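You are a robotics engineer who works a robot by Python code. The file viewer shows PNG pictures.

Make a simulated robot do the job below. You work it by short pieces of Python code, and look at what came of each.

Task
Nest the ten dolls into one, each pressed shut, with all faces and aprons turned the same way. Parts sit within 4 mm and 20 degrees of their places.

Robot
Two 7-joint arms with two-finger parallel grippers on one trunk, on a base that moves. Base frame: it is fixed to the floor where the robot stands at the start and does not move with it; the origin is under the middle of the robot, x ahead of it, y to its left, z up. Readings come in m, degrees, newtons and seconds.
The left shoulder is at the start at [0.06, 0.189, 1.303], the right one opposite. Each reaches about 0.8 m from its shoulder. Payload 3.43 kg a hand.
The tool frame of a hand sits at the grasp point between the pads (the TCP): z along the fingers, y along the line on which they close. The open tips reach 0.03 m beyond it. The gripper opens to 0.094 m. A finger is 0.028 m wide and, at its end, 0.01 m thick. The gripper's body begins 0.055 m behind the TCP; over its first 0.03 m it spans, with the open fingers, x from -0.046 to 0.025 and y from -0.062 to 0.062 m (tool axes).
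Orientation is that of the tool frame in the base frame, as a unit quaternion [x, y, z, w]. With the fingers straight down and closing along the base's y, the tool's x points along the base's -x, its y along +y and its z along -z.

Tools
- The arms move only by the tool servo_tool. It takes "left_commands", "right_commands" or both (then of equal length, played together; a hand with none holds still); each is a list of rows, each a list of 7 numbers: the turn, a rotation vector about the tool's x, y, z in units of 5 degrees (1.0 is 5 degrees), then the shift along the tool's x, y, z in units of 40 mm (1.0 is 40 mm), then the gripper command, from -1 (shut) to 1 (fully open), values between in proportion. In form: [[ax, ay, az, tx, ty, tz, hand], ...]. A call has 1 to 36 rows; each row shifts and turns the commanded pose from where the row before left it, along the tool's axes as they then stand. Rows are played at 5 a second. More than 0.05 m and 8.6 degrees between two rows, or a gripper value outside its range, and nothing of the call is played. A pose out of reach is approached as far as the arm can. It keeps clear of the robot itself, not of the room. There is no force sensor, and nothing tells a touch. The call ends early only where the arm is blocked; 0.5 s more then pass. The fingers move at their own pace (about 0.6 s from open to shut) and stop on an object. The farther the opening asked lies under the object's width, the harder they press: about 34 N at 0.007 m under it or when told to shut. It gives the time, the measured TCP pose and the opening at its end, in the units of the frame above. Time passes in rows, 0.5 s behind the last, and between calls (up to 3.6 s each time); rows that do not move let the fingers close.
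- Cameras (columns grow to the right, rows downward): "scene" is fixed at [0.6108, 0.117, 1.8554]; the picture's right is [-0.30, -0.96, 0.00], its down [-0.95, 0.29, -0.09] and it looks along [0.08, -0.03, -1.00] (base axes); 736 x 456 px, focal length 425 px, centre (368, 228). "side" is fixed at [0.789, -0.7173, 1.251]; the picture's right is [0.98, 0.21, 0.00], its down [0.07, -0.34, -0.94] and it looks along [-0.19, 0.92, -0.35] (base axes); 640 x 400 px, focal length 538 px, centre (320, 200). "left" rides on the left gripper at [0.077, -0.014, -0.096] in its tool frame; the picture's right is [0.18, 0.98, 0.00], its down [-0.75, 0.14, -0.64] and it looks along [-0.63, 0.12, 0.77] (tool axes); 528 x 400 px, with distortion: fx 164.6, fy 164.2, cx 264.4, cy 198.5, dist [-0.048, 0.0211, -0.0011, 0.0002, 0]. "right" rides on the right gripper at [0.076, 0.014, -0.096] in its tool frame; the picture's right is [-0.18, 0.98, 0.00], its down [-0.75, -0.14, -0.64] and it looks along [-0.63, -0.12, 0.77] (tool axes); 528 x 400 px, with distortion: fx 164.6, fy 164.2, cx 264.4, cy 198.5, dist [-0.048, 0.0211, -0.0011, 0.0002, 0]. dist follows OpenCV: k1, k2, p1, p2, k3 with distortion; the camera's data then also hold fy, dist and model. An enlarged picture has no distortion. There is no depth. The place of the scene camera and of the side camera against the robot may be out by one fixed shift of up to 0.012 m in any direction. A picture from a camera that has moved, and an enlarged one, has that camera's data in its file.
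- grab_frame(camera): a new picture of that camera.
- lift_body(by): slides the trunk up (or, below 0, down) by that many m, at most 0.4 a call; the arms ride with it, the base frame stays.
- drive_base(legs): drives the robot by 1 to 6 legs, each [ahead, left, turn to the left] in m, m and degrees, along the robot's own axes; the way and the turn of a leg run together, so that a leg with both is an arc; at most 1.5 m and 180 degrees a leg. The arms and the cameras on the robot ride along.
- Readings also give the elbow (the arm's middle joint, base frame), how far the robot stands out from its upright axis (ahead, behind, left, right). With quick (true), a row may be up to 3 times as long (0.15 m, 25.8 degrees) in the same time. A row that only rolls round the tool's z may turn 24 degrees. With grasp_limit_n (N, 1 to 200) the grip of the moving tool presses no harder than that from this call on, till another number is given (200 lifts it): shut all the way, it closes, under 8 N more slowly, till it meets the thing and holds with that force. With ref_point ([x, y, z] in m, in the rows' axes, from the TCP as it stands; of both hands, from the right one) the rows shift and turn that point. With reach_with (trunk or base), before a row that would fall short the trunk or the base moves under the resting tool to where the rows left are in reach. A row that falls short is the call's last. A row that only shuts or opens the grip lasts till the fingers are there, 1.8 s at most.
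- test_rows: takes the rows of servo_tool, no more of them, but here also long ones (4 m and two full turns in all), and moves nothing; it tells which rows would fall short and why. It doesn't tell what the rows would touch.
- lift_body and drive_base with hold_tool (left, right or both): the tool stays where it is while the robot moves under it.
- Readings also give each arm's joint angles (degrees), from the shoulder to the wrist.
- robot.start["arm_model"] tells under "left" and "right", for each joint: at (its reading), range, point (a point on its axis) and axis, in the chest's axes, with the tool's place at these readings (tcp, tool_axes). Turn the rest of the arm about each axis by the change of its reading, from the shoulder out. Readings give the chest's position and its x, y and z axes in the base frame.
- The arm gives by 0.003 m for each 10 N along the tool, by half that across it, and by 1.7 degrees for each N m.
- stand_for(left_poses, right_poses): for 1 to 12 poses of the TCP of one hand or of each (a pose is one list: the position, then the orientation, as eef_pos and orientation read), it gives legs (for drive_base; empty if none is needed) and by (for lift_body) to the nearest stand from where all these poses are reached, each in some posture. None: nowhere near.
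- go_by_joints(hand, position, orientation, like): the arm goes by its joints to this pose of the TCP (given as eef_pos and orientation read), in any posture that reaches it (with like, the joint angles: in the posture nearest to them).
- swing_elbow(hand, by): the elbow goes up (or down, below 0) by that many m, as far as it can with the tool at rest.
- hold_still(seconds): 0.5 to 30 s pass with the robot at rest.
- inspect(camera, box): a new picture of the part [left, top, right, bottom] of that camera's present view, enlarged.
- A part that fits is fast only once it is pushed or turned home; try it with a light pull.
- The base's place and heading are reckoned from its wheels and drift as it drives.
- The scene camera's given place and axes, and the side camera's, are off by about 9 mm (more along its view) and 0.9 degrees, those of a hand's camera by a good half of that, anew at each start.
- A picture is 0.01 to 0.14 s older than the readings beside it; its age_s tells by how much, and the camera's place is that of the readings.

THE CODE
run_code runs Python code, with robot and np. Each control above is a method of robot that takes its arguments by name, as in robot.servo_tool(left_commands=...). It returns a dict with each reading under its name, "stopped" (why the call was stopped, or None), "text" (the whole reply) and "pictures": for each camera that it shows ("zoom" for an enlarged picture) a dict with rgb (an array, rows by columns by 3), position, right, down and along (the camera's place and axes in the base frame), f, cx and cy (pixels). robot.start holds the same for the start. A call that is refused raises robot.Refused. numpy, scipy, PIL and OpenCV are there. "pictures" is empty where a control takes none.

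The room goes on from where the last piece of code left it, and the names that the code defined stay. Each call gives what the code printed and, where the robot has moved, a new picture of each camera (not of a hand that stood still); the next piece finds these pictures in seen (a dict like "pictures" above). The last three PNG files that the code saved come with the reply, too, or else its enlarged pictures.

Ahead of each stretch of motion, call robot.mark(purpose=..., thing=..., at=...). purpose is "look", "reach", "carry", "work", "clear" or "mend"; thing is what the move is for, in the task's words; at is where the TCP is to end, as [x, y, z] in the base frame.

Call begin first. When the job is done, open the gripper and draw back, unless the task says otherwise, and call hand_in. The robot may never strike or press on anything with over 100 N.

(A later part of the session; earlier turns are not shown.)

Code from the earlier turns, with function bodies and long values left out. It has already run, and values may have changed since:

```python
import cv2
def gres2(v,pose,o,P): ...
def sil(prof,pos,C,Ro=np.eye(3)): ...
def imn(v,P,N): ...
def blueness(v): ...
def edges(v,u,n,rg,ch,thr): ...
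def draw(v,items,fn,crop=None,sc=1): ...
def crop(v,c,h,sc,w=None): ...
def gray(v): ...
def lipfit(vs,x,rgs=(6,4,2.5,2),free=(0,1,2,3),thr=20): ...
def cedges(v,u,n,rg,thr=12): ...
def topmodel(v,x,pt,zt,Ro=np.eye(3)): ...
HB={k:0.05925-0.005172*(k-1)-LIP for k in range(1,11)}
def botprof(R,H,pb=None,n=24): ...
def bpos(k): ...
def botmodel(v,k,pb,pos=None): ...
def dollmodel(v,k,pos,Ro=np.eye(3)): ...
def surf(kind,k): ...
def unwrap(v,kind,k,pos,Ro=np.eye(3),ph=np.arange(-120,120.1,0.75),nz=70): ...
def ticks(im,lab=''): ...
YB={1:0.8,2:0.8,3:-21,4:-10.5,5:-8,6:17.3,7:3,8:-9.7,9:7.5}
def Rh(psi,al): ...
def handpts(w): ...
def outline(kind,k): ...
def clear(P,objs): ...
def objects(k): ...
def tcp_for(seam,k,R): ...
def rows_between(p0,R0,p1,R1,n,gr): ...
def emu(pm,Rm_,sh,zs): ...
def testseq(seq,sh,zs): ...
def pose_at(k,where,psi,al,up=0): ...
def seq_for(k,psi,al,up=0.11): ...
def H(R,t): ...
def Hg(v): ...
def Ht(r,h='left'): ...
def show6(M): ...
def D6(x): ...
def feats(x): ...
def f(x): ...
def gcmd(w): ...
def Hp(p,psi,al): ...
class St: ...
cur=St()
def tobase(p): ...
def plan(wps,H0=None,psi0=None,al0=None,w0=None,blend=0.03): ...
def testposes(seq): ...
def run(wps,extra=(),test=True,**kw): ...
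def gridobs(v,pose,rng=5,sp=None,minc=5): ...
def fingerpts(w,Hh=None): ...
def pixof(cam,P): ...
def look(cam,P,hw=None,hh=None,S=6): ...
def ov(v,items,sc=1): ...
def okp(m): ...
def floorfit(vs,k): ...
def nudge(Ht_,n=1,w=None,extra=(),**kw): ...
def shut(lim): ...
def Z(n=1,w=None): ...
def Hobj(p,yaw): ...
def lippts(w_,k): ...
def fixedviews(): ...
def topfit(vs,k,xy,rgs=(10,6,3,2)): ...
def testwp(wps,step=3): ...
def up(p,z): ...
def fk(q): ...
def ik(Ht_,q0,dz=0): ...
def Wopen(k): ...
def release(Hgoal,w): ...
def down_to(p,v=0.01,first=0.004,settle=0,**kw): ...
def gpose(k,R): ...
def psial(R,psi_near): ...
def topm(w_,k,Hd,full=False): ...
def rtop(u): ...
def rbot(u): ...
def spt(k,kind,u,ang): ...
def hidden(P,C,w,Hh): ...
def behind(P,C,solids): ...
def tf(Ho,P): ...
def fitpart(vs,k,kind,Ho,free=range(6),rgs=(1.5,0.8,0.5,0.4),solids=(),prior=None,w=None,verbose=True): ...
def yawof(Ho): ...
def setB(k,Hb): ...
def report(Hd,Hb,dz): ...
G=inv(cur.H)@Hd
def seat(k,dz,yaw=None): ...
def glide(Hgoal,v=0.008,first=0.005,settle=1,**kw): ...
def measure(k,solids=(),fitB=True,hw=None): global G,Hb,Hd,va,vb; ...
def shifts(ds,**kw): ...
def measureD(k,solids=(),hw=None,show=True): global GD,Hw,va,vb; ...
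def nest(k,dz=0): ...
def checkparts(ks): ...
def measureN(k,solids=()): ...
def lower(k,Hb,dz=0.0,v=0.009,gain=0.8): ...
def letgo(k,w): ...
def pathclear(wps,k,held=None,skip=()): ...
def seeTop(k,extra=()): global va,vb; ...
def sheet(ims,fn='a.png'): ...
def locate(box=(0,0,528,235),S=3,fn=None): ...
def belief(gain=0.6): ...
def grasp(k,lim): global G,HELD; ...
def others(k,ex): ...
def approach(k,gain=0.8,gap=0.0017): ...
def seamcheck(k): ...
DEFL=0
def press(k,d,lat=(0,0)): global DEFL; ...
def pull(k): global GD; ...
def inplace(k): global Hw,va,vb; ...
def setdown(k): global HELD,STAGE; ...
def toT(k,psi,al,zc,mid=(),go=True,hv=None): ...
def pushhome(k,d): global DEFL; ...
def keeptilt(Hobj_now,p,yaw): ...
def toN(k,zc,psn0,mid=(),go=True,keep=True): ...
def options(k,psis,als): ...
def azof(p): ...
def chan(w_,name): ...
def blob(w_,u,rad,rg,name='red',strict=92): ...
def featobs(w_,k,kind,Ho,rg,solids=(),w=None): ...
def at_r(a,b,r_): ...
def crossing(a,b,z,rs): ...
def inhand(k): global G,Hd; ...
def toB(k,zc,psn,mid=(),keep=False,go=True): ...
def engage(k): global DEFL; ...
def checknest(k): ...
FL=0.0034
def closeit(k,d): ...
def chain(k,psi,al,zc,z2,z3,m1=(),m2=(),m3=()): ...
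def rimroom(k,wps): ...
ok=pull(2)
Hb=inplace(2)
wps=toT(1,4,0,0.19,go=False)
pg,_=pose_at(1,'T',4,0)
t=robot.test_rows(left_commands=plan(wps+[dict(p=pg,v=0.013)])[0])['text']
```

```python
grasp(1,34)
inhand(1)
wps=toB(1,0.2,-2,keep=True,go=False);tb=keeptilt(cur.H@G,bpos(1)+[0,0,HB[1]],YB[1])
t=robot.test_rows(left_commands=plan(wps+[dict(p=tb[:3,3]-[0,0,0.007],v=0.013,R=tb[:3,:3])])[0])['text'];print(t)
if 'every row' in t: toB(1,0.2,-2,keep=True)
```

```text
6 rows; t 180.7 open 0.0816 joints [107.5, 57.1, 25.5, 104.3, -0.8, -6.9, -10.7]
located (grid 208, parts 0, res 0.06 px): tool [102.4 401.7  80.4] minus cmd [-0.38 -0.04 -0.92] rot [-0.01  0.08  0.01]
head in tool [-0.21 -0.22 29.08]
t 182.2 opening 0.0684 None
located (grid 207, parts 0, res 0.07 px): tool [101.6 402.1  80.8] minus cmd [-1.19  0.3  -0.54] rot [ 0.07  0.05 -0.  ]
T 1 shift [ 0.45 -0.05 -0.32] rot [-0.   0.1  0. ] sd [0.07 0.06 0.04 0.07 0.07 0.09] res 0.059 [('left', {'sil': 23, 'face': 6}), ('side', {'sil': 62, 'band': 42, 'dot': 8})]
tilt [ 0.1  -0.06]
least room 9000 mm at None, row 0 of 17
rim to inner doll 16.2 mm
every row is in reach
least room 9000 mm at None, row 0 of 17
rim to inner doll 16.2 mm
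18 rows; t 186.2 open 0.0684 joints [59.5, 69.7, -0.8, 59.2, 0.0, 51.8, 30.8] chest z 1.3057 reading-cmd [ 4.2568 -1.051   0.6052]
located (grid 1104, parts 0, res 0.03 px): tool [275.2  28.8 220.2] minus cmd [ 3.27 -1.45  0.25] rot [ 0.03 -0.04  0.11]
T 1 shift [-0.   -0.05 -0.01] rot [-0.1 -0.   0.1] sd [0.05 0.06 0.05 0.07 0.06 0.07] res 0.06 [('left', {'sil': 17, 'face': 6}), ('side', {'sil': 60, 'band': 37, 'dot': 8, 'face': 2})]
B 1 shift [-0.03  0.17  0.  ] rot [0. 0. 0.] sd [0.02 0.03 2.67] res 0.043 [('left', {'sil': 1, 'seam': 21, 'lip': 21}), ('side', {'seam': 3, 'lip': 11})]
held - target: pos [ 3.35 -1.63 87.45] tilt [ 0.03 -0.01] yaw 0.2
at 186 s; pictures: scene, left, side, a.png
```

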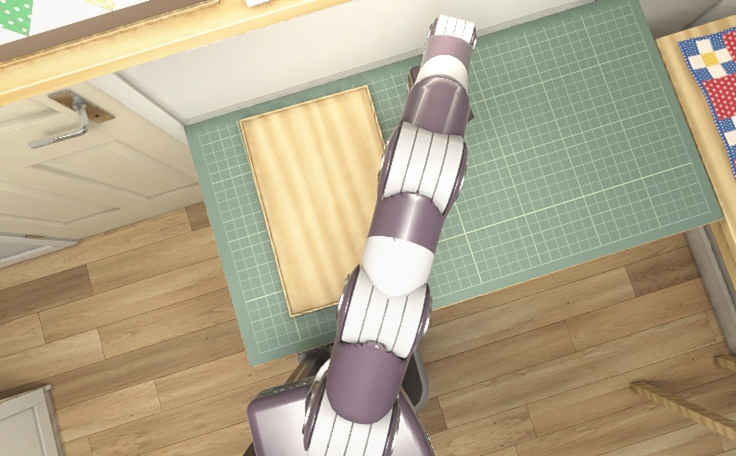

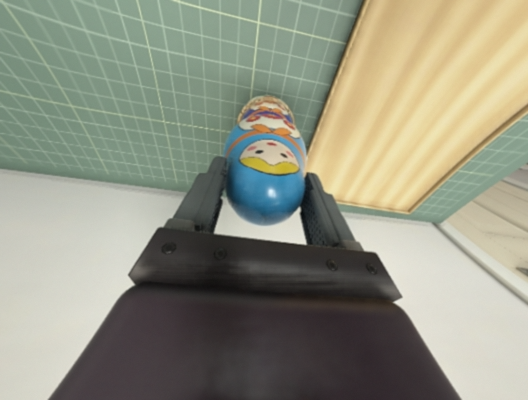

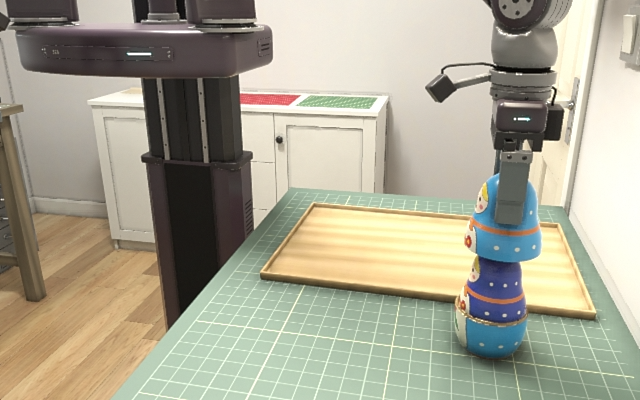

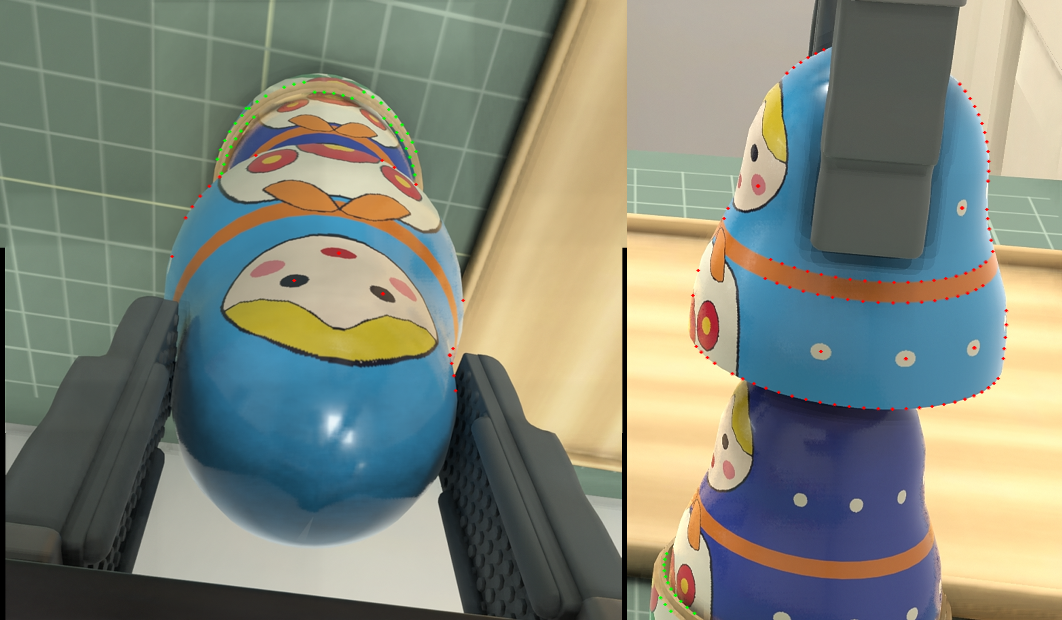

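```python
gap=closeit(1,0.0075)
```

```text
9 rows; t 188.9 open 0.0684 joints [59.4, 80.1, 0.7, 52.4, 0.1, 46.7, 30.9]
located (grid 784, parts 0, res 0.03 px): tool [271.6  30.2 138.5] minus cmd [-1.31  0.2   1.54] rot [-0.03 -0.05 -0.01]
T 1 shift [-0.24 -0.41 -0.38] rot [-0.5  0.2  0.2] sd [0.06 0.06 0.05 0.08 0.06 0.08] res 0.048 [('left', {'sil': 10, 'band': 4, 'face': 6}), ('side', {'sil': 60, 'band': 37, 'dot': 8})]
B 1 shift [ 0.08 -0.09  0.  ] rot [ 0.   0.  -0.1] sd [0.04 0.04 0.07] res 0.021 [('left', {'sil': 1}), ('side', {'sil': 17, 'dot': 6, 'seam': 22})]
held - target: pos [-0.59 -0.61  5.37] tilt [0.17 0.47] yaw 0.4
3 rows; t 189.9 open 0.0684 joints [59.5, 81.0, 0.6, 51.6, 0.1, 46.7, 30.8]
located (grid 761, parts 0, res 0.03 px): tool [271.7  31.3 133.5] minus cmd [ 0.11  0.43 -0.33] rot [0.06 0.11 0.  ]
T 1 shift [0.19 0.36 0.41] rot [ 0.2 -0.1  0. ] sd [0.05 0.08 0.05 0.08 0.05 0.06] res 0.048 [('left', {'sil': 15, 'face': 6}), ('side', {'sil': 59, 'band': 37, 'dot': 8})]
B 1 shift [-0. -0.  0.] rot [0. 0. 0.] sd [0.04 0.04 0.06] res 0.02 [('left', {'sil': 1, 'seam': 4}), ('side', {'sil': 17, 'dot': 6, 'seam': 21})]
held - target: pos [-0.43  0.96  0.78] tilt [0.18 0.16] yaw 0.4
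gap 0.0007821143843622994 off [ 0.0004 -0.001 ]
3 rows; t 190.6 open 0.0684 joints [59.6, 82.1, 0.2, 50.3, 0.1, 47.2, 30.7]
located (grid 756, parts 0, res 0.03 px): tool [272.1  30.8 132.9] minus cmd [0.1 0.1 7.7] rot [-0.17 -0.24 -0.01]
deflection 7.7 mm
T 1 shift [-0.41  0.19 -0.34] rot [0.2 0.5 0.1] sd [0.07 0.08 0.05 0.08 0.08 0.09] res 0.054 [('left', {'sil': 13, 'face': 6}), ('side', {'sil': 36, 'band': 36, 'dot': 8})]
B 1 shift [ 0.05 -0.2   0.  ] rot [0. 0. 0.] sd [0.05 0.06 0.07] res 0.037 [('left', {'sil': 3, 'seam': 1}), ('side', {'sil': 18, 'dot': 6})]
held - target: pos [-0.17  0.55 -0.13] tilt [0.42 0.14] yaw 0.5
at 191 s; pictures: scene, left, side, a.png
```

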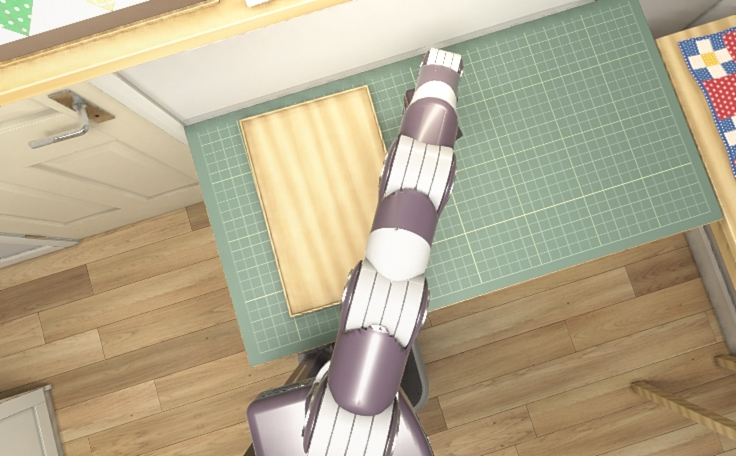

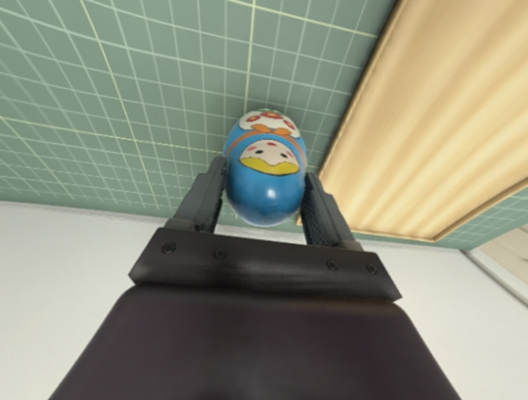

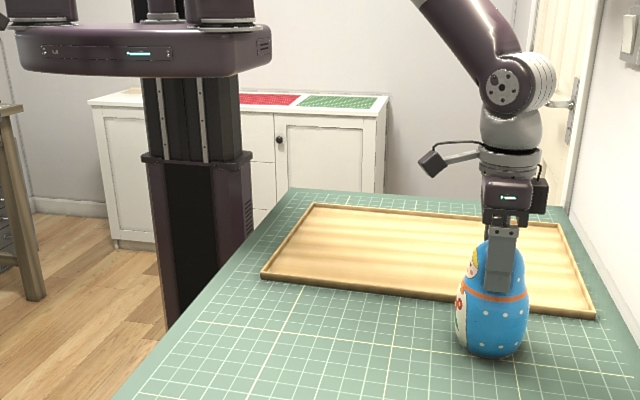

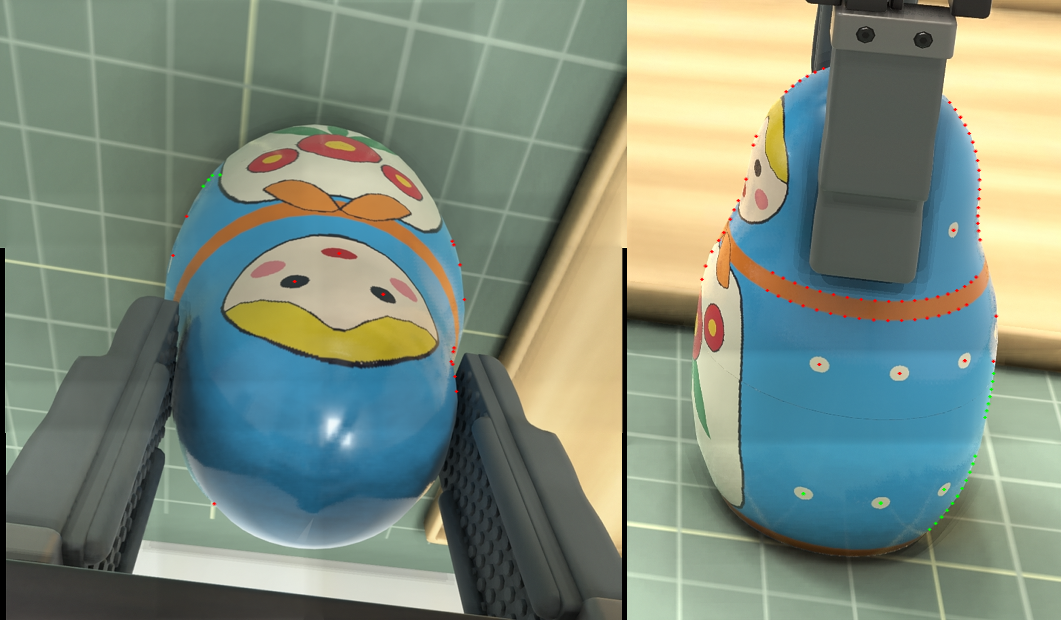

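```python
cur.H[2,3]-=DEFL;GD=G@H(np.eye(3),[0,0,-HB[1]])
robot.mark(purpose='work',thing='largest doll',at=tobase(cur.H[:3,3]+[0,0,DEFL+0.005]))
shifts([[0,0,DEFL],[0,0,0.005]]);locate();measureD(1)
Hq=fitpart([va,vb],1,'B',Hw,free=(2,),solids=[('T',1,Hw@H(np.eye(3),[0,0,HB[1]]))],rgs=(1.5,0.6));print('base above mat',Hw[2,3]*1000,Hq[2,3]*1000,'tilt',np.degrees(Hw[:2,2]))
```

```text
2 rows; t 191.5 open 0.0684 joints [59.4, 80.2, 0.9, 52.2, 0.1, 46.7, 30.9]
located (grid 781, parts 0, res 0.03 px): tool [271.1  30.4 137.4] minus cmd [-0.99 -0.34 -0.48] rot [0.15 0.19 0.02]
BT 1 shift [ 0.57 -0.89  0.08] rot [-0.3 -0.3 -0.2] sd [0.06 0.09 0.05 0.06 0.04 0.07] res 0.056 [('left', {'sil': 17, 'band': 4, 'face': 6}), ('side', {'sil': 54, 'band': 37, 'dot': 14})]
B 1 shift [0.   0.   0.05] rot [0. 0. 0.] sd [0.03] res 0.047 [('left', {'sil': 9}), ('side', {'sil': 18, 'dot': 6})]
base above mat 4.4771442007341715 4.531283026722071 tilt [0.2696 0.3438]
at 192 s; pictures: scene, left, side, a.png
```

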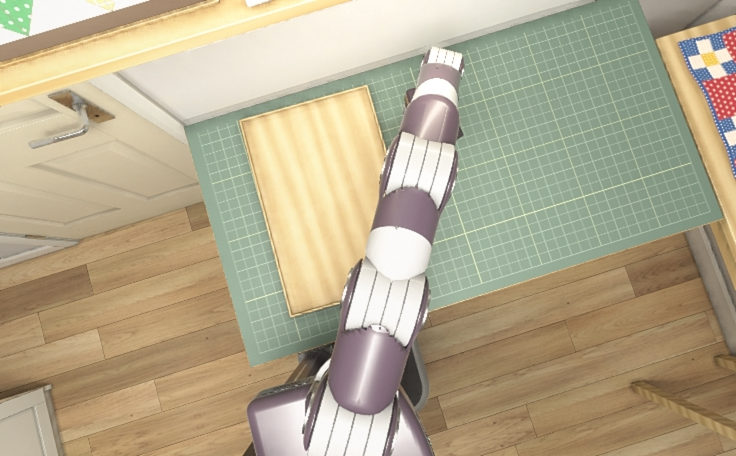

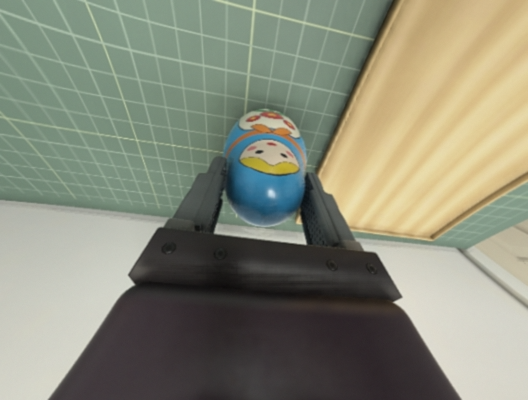

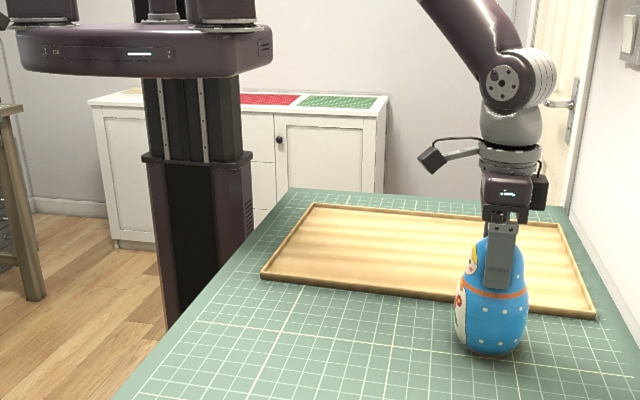

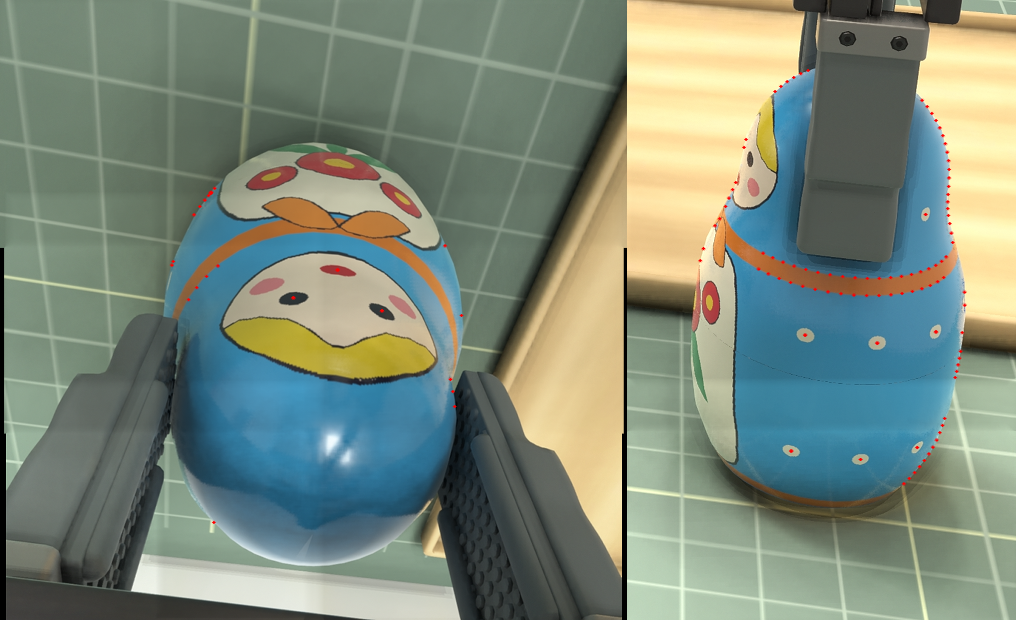

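```python
robot.mark(purpose='carry',thing='largest doll',at=tobase(cur.H[:3,3]-[0,0,0.005]))
shifts([[0,0,-0.003],[0,0,-0.0024],[0,0,0]])
end=np.array([0.15,0.09,0.27])
robot.mark(purpose='clear',thing='largest doll',at=tobase(end))
r=robot.servo_tool(left_commands=[[0,0,0,0,0,0,1.0]]);cur.w=0.094;cur.r=r;print(r['left_opening']);assert r['left_opening']>0.09
p0=cur.H[:3,3]
wps=[dict(p=up(p0,0.215),v=0.03),dict(p=end)]
print('room',min(clear(tf(Hh,handpts(0.094)),{'D':('D',1,bpos(1))})[0] for Hh in plan(wps)[1]))
r=run(wps);locate()
c=bpos(1)+[0,0,0.075];a=look('scene',c,40,35);b=look('side',c,55,72);c_=look('left',c,50,45)
Hn=fitpart([a,b,c_],1,'BT',Hobj(bpos(1),YB[1]));print(Hn[:3,3]*1000,np.degrees(Hn[:2,2]),yawof(Hn))
Hb1=fitpart([a,b,c_],1,'B',Hn,free=(0,1,2,5),solids=[('T',1,Hn@H(np.eye(3),[0,0,HB[1]]))]);Ht1=fitpart([a,b,c_],1,'T',Hn@H(np.eye(3),[0,0,HB[1]]),free=(0,1,2,5));report(Ht1,Hb1,HB[1])
sheet([cv2.resize(w_['rgb'],None,fx=600/w_['rgb'].shape[0],fy=600/w_['rgb'].shape[0]) for w_ in (a,b,c_)])
```

```text
3 rows; t 192.2 open 0.0684 joints [59.5, 80.9, 0.9, 51.7, 0.0, 46.5, 30.9]
0.0939
room 0.011902084615491934
9 rows; t 195.0 open 0.0939 joints [57.5, 35.8, 14.1, 99.2, 0.0, 30.7, 32.9] chest z 1.3051 reading-cmd [0.6127 1.4581 0.3108]
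located (grid 1952, parts 0, res 0.03 px): tool [150.4  91.2 270.8] minus cmd [0.36 1.24 0.76] rot [-0.02 -0.15 -0.01]
BT 1 shift [-1.09  0.17 -0.15] rot [-0.3  0.1  0.2] sd [0.05 0.09 0.04 0.06 0.03 0.05] res 0.082 [('scene', {'sil': 8, 'band': 1}), ('side', {'sil': 62, 'band': 37, 'dot': 18}), ('left', {'sil': 51, 'band': 14, 'face': 4})]
[271.6007  30.4886  -0.1455] [0.1209 0.2626] 0.41265136869172875
B 1 shift [ 0.09  0.14 -0.14] rot [-0.   0.  -0.2] sd [0.05 0.09 0.07 0.08] res 0.058 [('side', {'sil': 17, 'dot': 6}), ('left', {'sil': 19})]
T 1 shift [-0.04  0.03  0.  ] rot [0.  0.  0.1] sd [0.03 0.05 0.03 0.07] res 0.075 [('scene', {'sil': 8, 'band': 1}), ('side', {'sil': 43, 'band': 37, 'dot': 12}), ('left', {'sil': 30, 'band': 14, 'face': 4})]
held - target: pos [-0.01  0.15  0.14] tilt [0.12 0.26] yaw 0.3
at 195 s; pictures: scene, left, side, a.png
```

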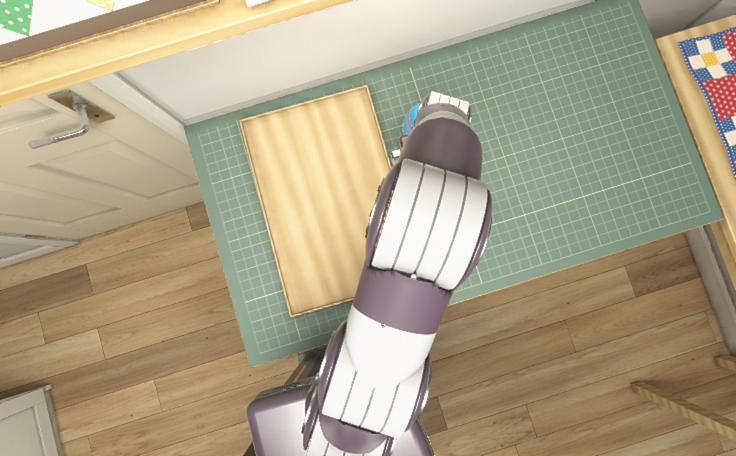

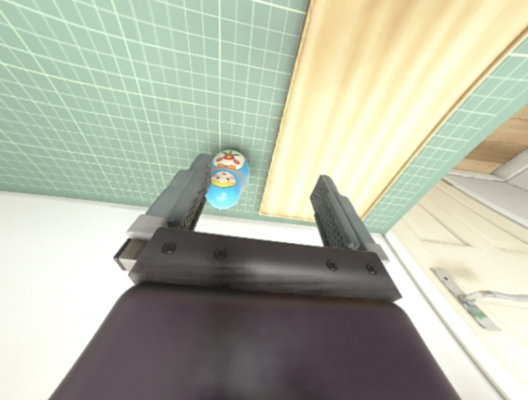

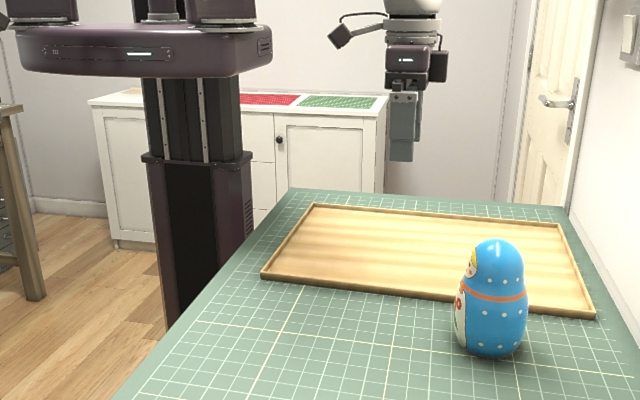

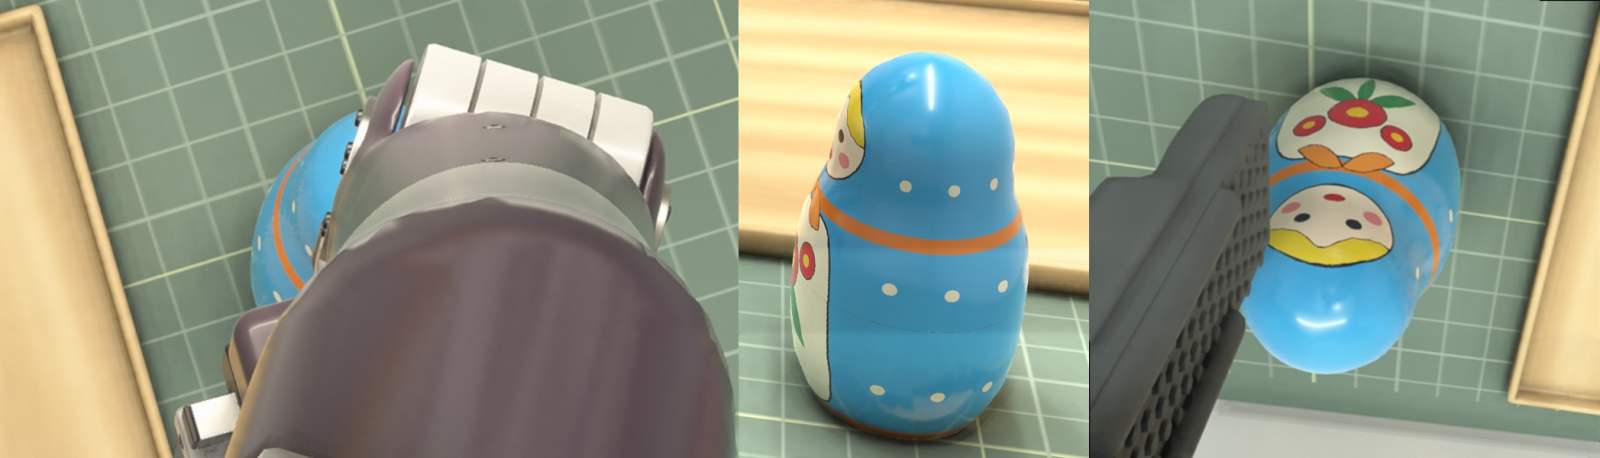

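```python
from PIL import Image
for cam in ["scene","side"]:
    r = robot.grab_frame(camera=cam)
    p = r["pictures"][cam]
    Image.fromarray(np.asarray(p["rgb"]).astype(np.uint8)).save(f"final_{cam}.png")
print(r["text"][:1500])
```

```text
taken
at 195 s; pictures: final_scene.png, final_side.png
```

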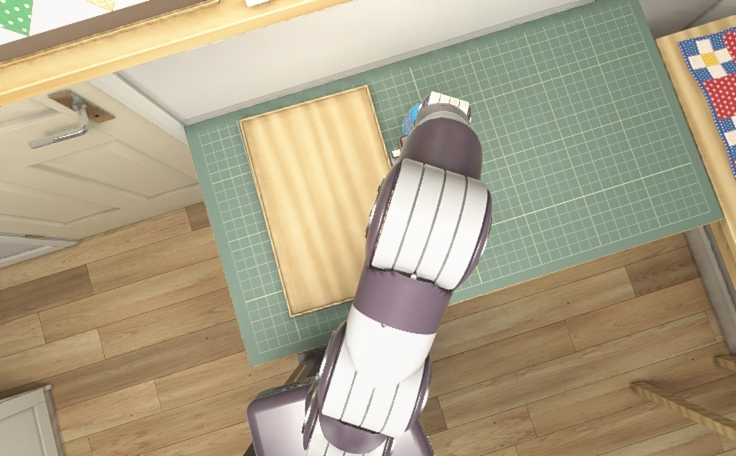

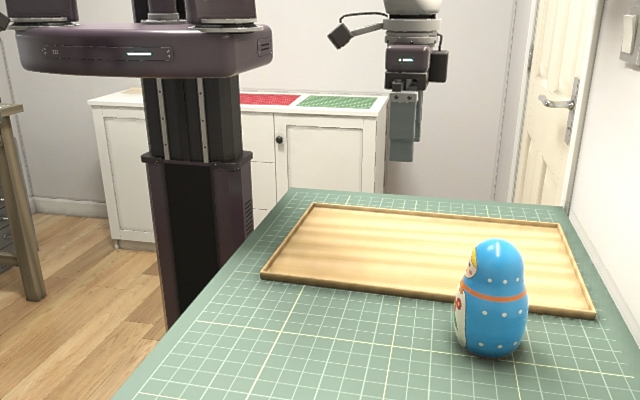

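Request:
hand_in()

```text
Handed in.
```

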